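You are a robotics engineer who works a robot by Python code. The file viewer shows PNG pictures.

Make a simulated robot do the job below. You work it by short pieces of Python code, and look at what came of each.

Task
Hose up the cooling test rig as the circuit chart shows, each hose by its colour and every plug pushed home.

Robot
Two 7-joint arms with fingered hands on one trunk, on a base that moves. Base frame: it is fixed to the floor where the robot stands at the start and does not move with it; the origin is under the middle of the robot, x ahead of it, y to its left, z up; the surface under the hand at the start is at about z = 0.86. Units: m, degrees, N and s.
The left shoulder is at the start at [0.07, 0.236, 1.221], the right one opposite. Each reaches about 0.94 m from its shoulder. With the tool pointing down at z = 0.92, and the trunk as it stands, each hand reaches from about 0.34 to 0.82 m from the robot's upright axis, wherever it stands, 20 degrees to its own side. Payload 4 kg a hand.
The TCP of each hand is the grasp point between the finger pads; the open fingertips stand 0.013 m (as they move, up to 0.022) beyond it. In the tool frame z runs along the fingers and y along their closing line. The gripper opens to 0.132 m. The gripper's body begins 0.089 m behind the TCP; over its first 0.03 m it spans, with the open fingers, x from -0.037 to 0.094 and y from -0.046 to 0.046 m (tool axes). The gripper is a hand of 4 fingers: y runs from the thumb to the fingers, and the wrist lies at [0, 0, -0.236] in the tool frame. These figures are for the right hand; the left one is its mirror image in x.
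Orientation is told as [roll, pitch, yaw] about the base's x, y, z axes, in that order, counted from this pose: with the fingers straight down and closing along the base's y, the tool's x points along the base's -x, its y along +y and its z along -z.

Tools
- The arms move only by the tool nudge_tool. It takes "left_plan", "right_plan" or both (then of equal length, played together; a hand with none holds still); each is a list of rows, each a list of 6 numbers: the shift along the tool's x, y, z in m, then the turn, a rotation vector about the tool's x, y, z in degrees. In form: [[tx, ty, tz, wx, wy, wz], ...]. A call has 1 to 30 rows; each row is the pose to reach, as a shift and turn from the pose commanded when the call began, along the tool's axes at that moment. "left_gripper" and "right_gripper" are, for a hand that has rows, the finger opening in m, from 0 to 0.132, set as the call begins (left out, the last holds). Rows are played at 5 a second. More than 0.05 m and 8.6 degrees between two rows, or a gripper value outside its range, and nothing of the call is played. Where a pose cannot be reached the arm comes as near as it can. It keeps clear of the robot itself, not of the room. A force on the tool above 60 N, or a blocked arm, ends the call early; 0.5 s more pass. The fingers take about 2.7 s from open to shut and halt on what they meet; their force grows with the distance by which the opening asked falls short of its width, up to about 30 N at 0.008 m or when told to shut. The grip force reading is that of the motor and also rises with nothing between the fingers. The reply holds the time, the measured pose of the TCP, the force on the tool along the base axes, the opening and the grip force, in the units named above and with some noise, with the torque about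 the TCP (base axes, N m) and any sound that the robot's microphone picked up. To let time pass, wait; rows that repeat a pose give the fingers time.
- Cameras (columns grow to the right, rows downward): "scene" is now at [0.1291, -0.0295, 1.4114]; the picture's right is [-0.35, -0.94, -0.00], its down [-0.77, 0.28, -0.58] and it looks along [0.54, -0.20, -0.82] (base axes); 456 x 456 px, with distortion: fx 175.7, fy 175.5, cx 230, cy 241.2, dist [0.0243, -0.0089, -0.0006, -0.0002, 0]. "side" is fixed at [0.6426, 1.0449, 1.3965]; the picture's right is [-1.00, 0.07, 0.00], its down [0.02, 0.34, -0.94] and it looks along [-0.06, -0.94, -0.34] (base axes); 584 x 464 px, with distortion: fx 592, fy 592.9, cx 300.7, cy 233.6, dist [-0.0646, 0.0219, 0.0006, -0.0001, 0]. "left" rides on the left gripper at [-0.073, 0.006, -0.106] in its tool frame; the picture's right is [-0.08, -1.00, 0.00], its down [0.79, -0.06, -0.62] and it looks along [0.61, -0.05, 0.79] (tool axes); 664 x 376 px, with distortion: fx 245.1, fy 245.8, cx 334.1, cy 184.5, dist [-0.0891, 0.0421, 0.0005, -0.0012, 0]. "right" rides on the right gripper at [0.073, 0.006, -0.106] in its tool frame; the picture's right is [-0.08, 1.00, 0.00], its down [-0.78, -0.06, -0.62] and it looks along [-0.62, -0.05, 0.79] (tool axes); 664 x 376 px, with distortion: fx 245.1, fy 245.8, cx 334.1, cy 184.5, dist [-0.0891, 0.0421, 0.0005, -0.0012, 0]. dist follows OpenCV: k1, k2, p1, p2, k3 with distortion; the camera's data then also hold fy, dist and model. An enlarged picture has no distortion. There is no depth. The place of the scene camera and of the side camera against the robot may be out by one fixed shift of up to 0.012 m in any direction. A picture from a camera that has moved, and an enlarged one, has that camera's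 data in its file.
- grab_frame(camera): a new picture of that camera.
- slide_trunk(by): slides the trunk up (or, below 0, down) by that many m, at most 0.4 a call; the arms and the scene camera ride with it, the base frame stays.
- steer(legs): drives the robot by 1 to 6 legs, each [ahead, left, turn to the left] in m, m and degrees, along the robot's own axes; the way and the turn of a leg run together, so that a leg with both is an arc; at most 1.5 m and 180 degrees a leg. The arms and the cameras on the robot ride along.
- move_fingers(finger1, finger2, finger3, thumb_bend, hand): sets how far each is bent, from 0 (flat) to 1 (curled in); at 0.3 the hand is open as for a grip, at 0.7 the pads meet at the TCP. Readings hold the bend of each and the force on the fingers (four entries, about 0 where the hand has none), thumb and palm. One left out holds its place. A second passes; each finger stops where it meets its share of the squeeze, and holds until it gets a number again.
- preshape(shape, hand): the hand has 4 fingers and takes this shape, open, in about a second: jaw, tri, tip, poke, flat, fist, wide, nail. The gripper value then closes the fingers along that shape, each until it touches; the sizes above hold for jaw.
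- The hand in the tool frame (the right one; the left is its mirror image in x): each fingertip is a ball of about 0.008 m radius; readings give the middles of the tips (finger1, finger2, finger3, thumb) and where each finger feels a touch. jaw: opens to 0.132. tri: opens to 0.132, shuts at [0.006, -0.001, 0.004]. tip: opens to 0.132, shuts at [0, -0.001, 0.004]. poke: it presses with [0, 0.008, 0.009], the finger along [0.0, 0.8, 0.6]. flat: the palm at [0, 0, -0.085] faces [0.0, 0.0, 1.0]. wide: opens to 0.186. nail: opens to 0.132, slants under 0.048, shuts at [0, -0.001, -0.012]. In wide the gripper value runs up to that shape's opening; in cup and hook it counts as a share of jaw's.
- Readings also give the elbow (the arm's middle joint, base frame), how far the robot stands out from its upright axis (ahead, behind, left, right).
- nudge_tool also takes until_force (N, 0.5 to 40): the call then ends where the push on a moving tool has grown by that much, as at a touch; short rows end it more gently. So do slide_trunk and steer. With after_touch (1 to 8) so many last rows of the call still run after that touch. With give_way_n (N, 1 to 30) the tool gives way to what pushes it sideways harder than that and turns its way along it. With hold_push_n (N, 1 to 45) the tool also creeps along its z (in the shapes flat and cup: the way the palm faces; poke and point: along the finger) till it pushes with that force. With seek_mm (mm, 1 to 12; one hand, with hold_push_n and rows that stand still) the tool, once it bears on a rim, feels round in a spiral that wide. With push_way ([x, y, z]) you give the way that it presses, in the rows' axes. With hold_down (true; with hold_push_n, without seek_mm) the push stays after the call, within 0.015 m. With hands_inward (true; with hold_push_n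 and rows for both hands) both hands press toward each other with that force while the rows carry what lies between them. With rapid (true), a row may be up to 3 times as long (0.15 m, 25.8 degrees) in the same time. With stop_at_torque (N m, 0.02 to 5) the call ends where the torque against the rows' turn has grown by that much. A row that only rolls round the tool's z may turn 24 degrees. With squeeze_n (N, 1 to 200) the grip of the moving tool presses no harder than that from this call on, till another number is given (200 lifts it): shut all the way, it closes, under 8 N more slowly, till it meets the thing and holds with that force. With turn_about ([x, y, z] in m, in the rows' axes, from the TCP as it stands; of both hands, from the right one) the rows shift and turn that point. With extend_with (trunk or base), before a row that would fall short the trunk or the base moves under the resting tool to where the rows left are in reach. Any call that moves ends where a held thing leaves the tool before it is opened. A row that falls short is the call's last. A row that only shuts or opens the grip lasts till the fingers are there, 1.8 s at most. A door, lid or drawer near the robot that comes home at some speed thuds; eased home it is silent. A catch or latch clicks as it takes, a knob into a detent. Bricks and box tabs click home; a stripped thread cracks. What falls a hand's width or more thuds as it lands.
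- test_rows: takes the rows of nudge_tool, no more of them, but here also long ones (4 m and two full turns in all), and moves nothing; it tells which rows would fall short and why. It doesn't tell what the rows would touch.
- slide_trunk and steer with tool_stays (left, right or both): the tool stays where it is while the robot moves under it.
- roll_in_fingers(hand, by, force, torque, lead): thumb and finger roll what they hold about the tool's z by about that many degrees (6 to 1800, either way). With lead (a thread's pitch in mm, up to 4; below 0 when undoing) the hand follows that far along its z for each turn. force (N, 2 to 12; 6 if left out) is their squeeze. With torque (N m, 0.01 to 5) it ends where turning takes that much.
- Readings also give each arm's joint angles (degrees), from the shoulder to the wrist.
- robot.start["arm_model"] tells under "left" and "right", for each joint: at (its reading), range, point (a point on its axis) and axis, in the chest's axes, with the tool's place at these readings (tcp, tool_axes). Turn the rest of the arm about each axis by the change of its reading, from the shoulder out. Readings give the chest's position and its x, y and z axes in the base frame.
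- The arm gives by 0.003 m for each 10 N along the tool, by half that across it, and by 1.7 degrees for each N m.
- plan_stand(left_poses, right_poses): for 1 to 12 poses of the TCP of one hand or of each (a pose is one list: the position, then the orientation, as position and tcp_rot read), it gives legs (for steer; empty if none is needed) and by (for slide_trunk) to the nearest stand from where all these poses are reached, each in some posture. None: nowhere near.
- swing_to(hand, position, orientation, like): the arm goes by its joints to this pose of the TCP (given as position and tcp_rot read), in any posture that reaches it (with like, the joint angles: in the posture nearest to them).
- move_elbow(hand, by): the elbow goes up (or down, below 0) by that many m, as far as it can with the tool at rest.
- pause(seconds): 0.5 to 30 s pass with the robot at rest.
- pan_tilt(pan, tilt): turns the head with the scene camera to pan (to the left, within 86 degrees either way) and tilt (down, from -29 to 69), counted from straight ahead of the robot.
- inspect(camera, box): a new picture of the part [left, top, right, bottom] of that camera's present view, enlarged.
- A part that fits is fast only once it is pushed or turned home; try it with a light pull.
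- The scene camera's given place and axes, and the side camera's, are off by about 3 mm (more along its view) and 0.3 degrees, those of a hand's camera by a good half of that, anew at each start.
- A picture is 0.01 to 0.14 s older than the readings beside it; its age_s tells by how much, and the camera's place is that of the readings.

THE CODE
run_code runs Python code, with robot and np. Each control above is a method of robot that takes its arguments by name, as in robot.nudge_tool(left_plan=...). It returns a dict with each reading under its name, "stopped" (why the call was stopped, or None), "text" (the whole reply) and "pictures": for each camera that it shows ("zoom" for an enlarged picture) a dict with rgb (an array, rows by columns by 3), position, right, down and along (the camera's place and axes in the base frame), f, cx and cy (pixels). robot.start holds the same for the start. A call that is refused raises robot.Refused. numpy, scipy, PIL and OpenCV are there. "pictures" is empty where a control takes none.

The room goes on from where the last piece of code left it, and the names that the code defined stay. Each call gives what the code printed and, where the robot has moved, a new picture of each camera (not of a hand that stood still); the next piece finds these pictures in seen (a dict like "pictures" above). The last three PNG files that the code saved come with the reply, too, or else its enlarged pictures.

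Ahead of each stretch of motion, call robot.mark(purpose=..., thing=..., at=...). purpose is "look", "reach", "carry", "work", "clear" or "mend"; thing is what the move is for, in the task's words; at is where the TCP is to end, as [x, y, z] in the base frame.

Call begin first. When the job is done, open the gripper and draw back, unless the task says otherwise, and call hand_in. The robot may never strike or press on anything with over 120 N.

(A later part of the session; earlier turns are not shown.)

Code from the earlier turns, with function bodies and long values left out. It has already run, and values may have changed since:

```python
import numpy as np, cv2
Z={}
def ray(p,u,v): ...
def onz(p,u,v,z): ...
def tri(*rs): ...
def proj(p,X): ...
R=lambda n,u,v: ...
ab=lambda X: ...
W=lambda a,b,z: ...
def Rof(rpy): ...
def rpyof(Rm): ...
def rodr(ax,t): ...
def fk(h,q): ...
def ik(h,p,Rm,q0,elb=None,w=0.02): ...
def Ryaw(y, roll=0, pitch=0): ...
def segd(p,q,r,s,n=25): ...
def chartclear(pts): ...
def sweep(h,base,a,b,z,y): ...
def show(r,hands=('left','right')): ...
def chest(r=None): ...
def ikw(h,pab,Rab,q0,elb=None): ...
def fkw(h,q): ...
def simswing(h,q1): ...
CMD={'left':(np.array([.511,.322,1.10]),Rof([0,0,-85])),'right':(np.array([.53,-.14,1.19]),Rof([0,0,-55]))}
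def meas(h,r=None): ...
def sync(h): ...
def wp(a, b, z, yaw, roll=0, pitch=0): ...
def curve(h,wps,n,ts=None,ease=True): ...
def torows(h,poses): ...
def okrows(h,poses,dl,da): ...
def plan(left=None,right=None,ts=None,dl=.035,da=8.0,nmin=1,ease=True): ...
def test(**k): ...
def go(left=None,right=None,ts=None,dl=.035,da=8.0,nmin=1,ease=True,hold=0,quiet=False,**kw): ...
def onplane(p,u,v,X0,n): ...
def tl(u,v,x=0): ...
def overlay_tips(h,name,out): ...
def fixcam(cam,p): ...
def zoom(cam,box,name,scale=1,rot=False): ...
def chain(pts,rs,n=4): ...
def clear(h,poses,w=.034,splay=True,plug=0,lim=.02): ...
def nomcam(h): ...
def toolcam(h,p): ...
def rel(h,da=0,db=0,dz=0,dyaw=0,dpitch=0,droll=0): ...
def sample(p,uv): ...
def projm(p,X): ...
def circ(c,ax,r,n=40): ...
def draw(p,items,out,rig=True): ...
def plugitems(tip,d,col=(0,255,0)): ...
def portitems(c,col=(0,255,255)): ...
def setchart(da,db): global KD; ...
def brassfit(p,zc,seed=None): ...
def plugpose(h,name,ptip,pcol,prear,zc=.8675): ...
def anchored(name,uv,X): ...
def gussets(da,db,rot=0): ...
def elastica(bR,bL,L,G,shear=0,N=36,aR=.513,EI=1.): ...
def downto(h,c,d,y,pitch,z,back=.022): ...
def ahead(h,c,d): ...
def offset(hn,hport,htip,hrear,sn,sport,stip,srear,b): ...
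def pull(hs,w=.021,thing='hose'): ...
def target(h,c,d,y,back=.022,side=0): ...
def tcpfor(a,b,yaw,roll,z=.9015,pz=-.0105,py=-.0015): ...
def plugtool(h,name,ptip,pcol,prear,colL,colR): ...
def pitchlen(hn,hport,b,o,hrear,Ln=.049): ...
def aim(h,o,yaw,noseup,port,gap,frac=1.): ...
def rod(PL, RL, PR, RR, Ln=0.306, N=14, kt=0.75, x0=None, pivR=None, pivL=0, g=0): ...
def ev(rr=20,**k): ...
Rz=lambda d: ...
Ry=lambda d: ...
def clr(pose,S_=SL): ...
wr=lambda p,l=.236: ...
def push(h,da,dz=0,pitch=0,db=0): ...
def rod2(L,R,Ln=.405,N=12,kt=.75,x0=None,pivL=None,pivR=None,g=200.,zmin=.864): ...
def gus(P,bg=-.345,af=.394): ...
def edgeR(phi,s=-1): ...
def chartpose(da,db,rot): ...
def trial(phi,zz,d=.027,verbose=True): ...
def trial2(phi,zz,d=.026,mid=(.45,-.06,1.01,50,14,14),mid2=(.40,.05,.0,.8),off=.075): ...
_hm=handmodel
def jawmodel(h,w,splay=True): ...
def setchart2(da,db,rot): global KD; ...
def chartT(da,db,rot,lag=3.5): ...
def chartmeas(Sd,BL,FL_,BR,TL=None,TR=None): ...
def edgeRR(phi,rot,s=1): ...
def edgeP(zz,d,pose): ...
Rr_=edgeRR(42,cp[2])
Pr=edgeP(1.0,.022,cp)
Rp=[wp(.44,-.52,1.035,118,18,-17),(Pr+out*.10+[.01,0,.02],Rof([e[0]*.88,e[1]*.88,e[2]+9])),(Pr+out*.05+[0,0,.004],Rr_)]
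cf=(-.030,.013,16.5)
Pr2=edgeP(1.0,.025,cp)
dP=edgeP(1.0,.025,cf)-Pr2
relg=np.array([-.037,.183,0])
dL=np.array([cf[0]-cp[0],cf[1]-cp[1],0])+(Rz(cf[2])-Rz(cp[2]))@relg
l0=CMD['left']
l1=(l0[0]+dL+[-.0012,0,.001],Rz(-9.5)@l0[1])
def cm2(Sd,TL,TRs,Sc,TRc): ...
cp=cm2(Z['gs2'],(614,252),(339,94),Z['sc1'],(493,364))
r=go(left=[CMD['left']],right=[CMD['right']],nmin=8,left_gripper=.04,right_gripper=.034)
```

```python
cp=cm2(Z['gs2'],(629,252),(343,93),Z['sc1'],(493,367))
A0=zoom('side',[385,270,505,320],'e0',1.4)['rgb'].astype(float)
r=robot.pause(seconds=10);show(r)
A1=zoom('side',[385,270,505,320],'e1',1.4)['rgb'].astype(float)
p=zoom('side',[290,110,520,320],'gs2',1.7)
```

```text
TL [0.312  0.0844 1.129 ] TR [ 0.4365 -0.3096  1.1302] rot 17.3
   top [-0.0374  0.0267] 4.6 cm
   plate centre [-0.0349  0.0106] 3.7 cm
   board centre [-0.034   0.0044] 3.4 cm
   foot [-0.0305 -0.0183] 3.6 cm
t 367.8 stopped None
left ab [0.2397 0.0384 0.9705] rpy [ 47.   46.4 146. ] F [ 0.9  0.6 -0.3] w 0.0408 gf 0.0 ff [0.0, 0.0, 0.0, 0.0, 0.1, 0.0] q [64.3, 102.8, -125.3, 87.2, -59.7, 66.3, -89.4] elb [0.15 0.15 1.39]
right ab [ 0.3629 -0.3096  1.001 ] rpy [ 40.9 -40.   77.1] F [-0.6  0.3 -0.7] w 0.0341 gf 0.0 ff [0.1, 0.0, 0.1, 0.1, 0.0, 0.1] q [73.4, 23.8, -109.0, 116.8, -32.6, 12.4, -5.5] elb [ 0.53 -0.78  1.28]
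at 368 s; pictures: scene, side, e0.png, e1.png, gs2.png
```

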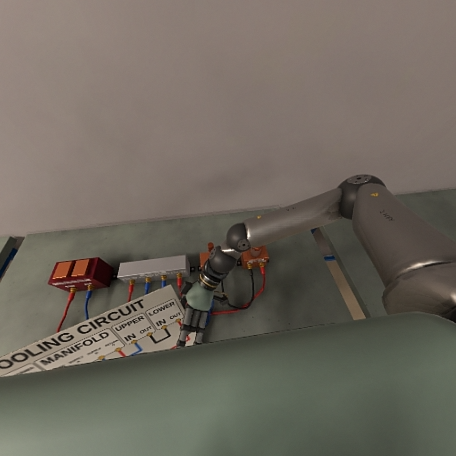

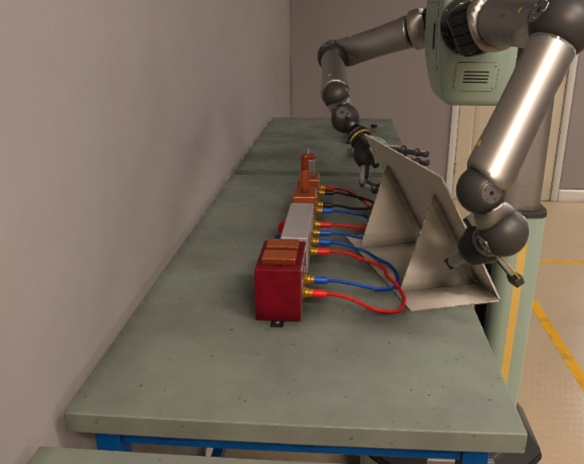

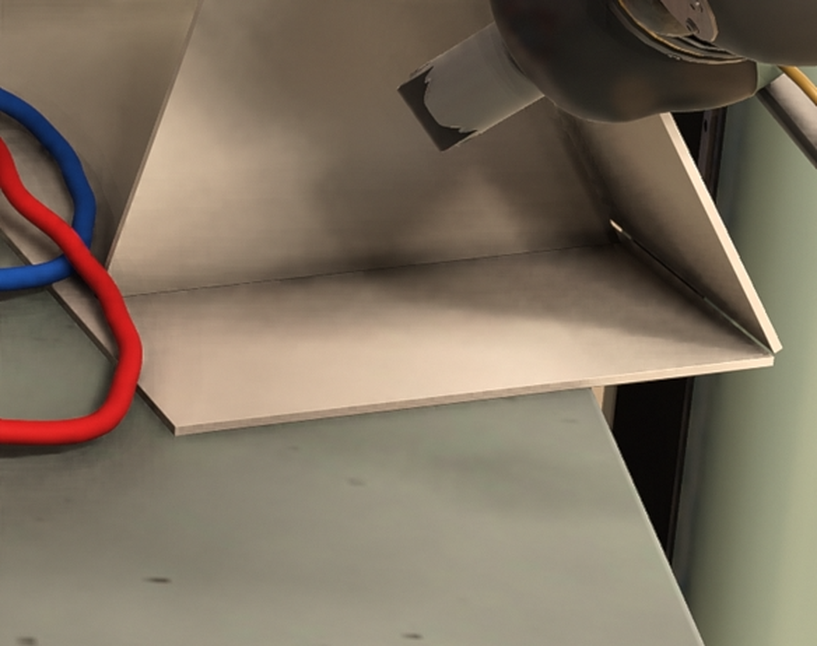

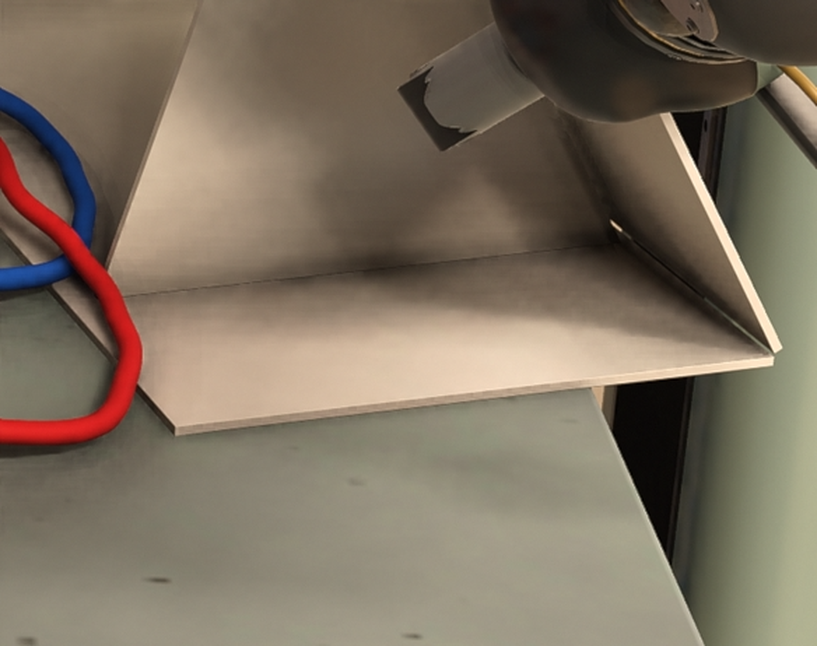

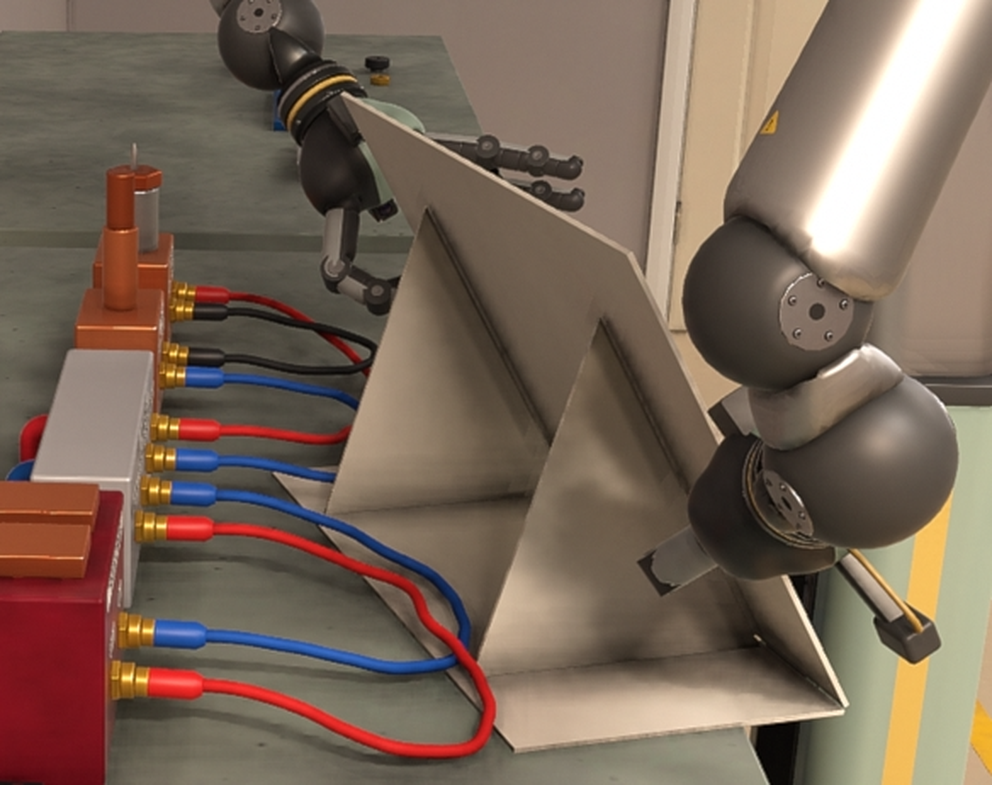

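```python
setchart2(*cp);sync('left');sync('right')
o=Rz(cp[2])@[0,1,0];l0=CMD['left'];r0=CMD['right']
Lw=[(l0[0]+o*.06+[0,0,.003],l0[1]),(l0[0]+o*.13+[.01,0,.01],Rz(-8)@l0[1])]
Rw=[(r0[0]-o*.06+[0,0,.006],r0[1]),(r0[0]-o*.16+[0,0,.05],r0[1])]
handmodel=jawmodel;clear('left',Lw,.05,lim=.03);handmodel=_hm;clear('right',Rw,.034,lim=.03)
C=test(left=Lw,right=Rw,ts=[.42,1],nmin=8)
```

```text
left clear: {'chart': (0.0204, 'f', 0)}
right clear: {'chart': (0.0164, 'f2', 0)}
8 rows: every row is in reach
left fingertips at the last pose, as now bent (base frame): [[0.197, 0.138, 0.976], [0.207, 0.126, 0.993], [0.217, 0.114, 1.009], [0.257, 0.13, 0.964]]
right fingertips at the last pose, as now bent (base frame): [[0.251, -0.553, 1.094], [0.324, -0.527, 1.069], [0.263, -0.521, 1.124], [0.369, -0.521, 1.044]]
at 368 s; pictures: scene, side
```

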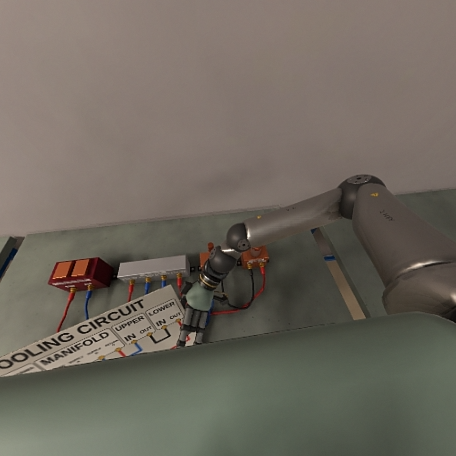

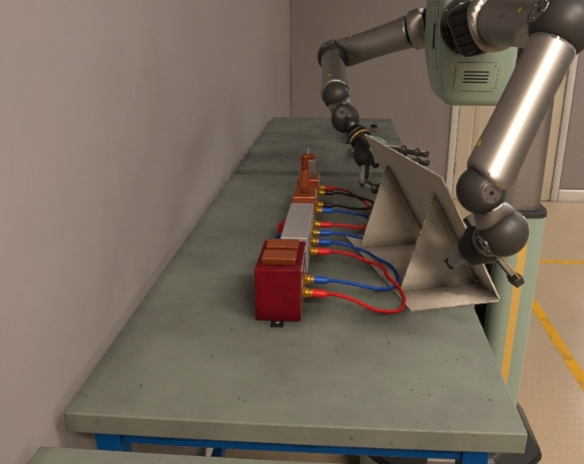

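```python
Rw[-1]=(r0[0]-o*.21+[0,0,.06],r0[1])
robot.mark(purpose='clear',thing='circuit chart stand and hoses',at=list(W(*Rw[-1][0])))
r=go(left=Lw,right=Rw,ts=[.38,1],nmin=10,left_gripper=.09,right_gripper=.09)
p=zoom('side',[295,170,345,305],'z1',1.9)
p=zoom('scene',[40,235,290,380],'sc1',2.2)
p=zoom('side',[290,110,520,320],'gs2',1.7)
```

```text
t 372.2 stopped None
left ab [0.2114 0.1631 0.9805] rpy [ 47.   46.3 138. ] F [ 0.2 -0.1 -0.1] w 0.0863 gf 0.0 ff [0.1, 0.0, 0.1, 0.0, 0.1, 0.1] q [-45.3, 97.2, -50.2, 63.8, 7.3, 93.0, -54.7] elb [0.24 0.16 1.38]
right ab [ 0.4258 -0.5111  1.0623] rpy [ 40.9 -40.   77. ] F [-0.4  0.2 -0.7] w 0.0888 gf 0.0 ff [0.0, 0.0, 0.1, 0.0, 0.0, 0.0] q [88.6, 55.7, -112.3, 123.8, -44.8, 35.4, -20.9] elb [ 0.44 -0.93  1.36]
left joints allow a turn about the tool's z of [150.0, -250.0]
right joints allow a turn about the tool's z of [190.0, -150.0]
at 372 s; pictures: scene, right, left, side, z1.png, sc1.png, gs2.png
```

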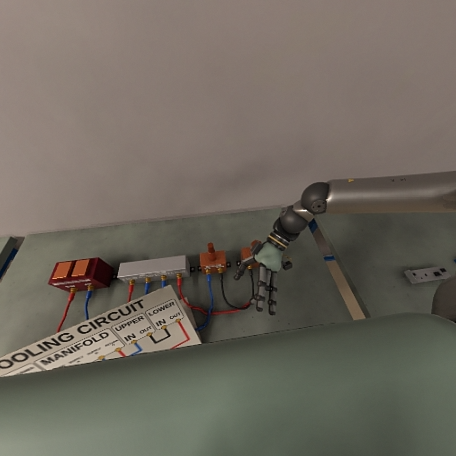

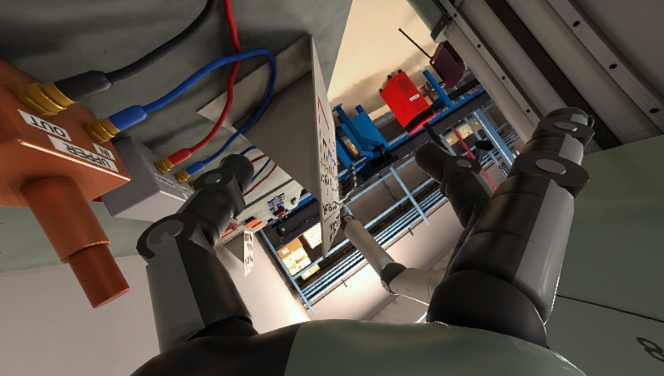

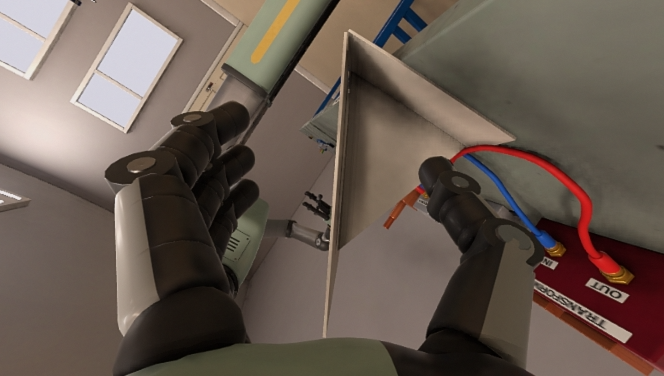

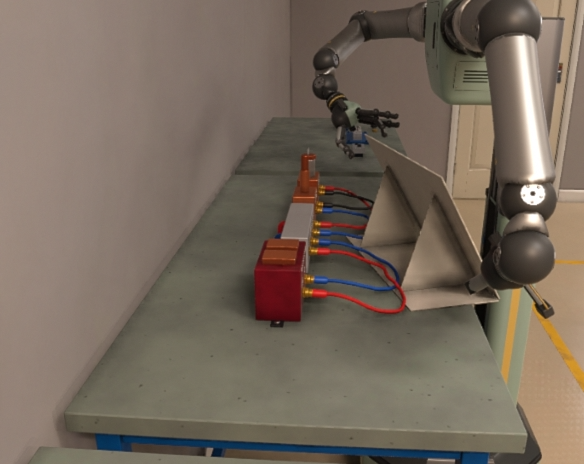

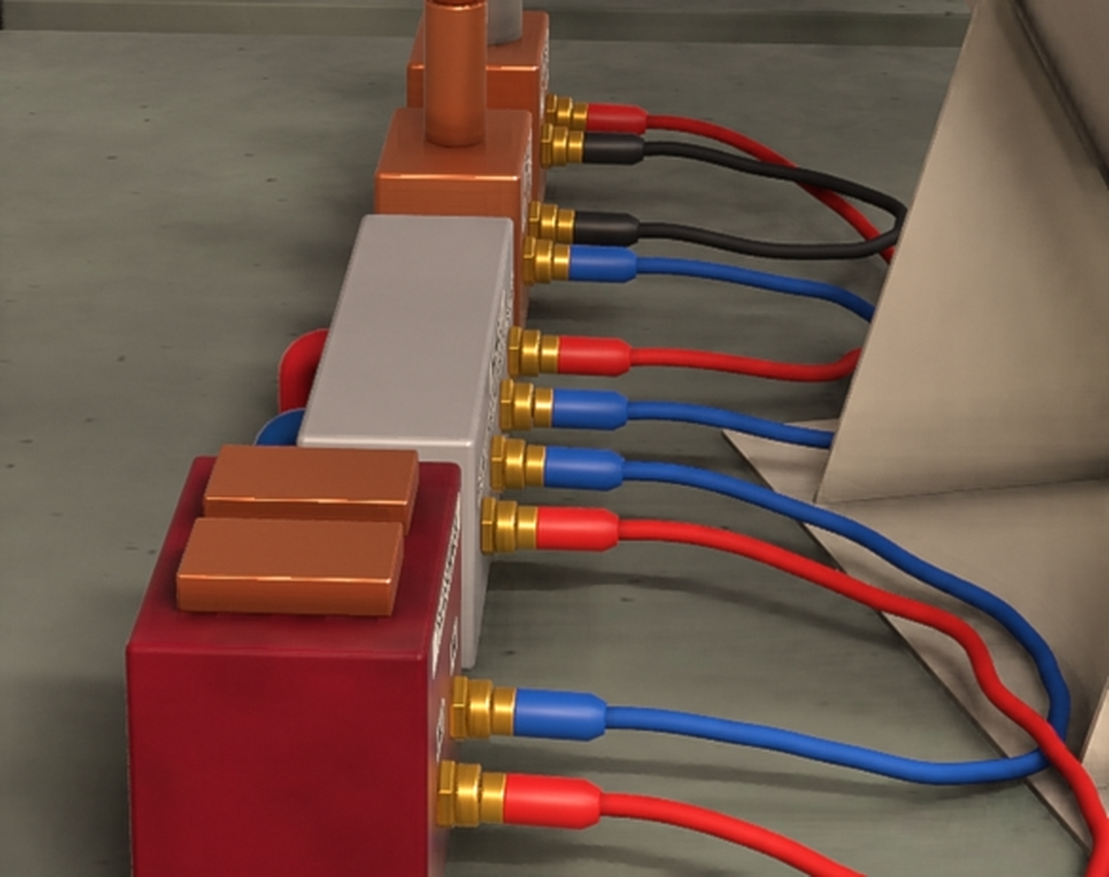

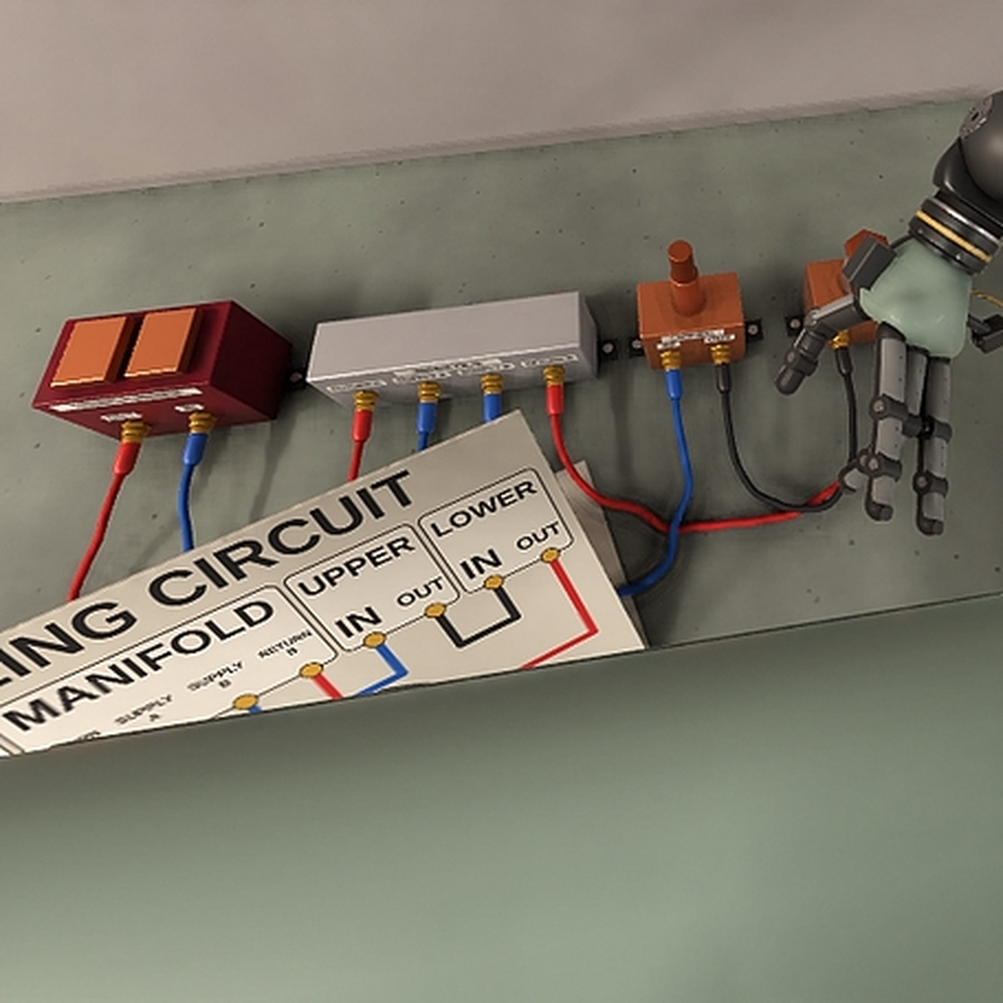

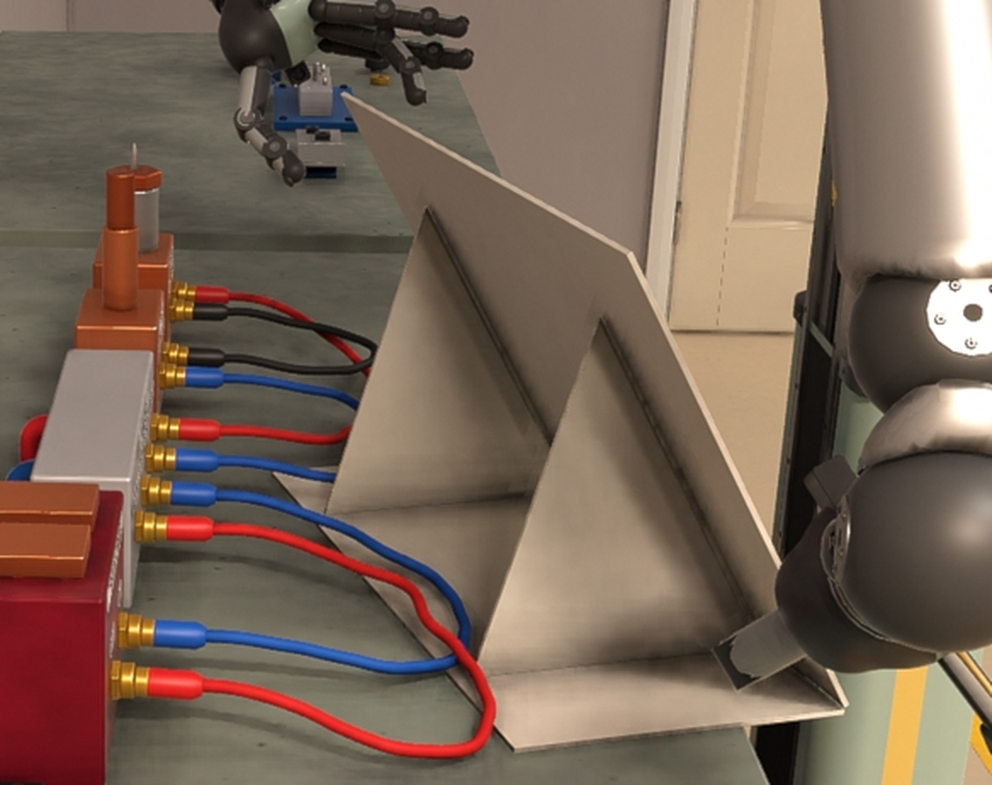

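```python
p=zoom('scene',[115,262,195,292],'z1',2)
p=zoom('side',[298,225,338,302],'z2',1.6)
p=zoom('side',[305,180,345,236],'z3',1.6)
```

```text
at 372 s; pictures: z1.png, z2.png, z3.png
```

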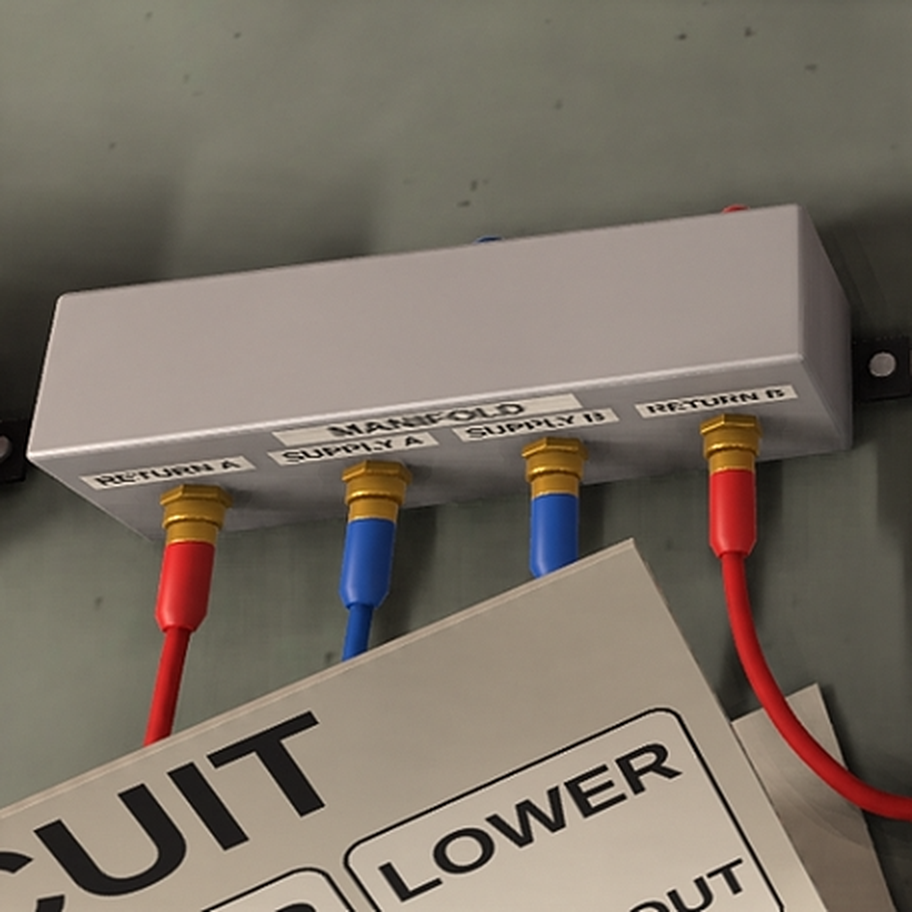

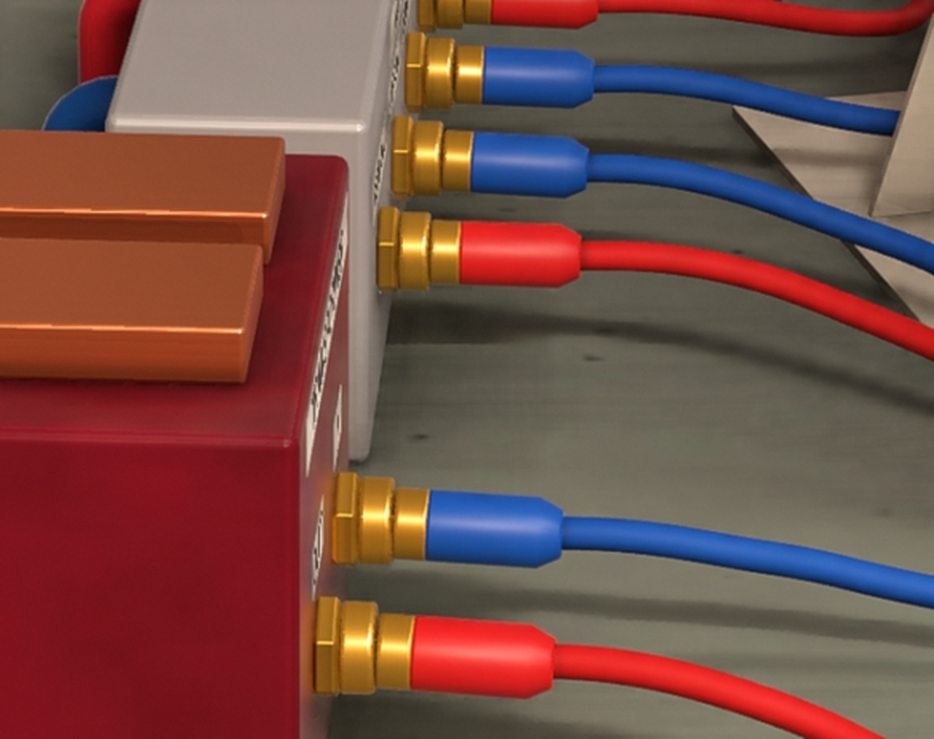

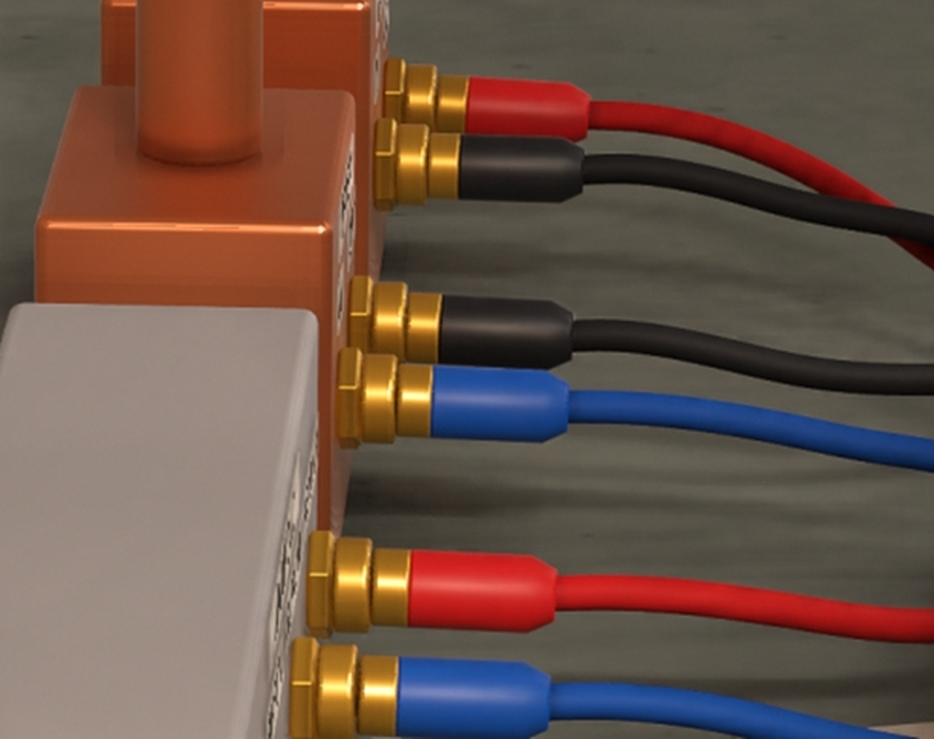

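Request:
hand_in()

```text
Handed in.
```

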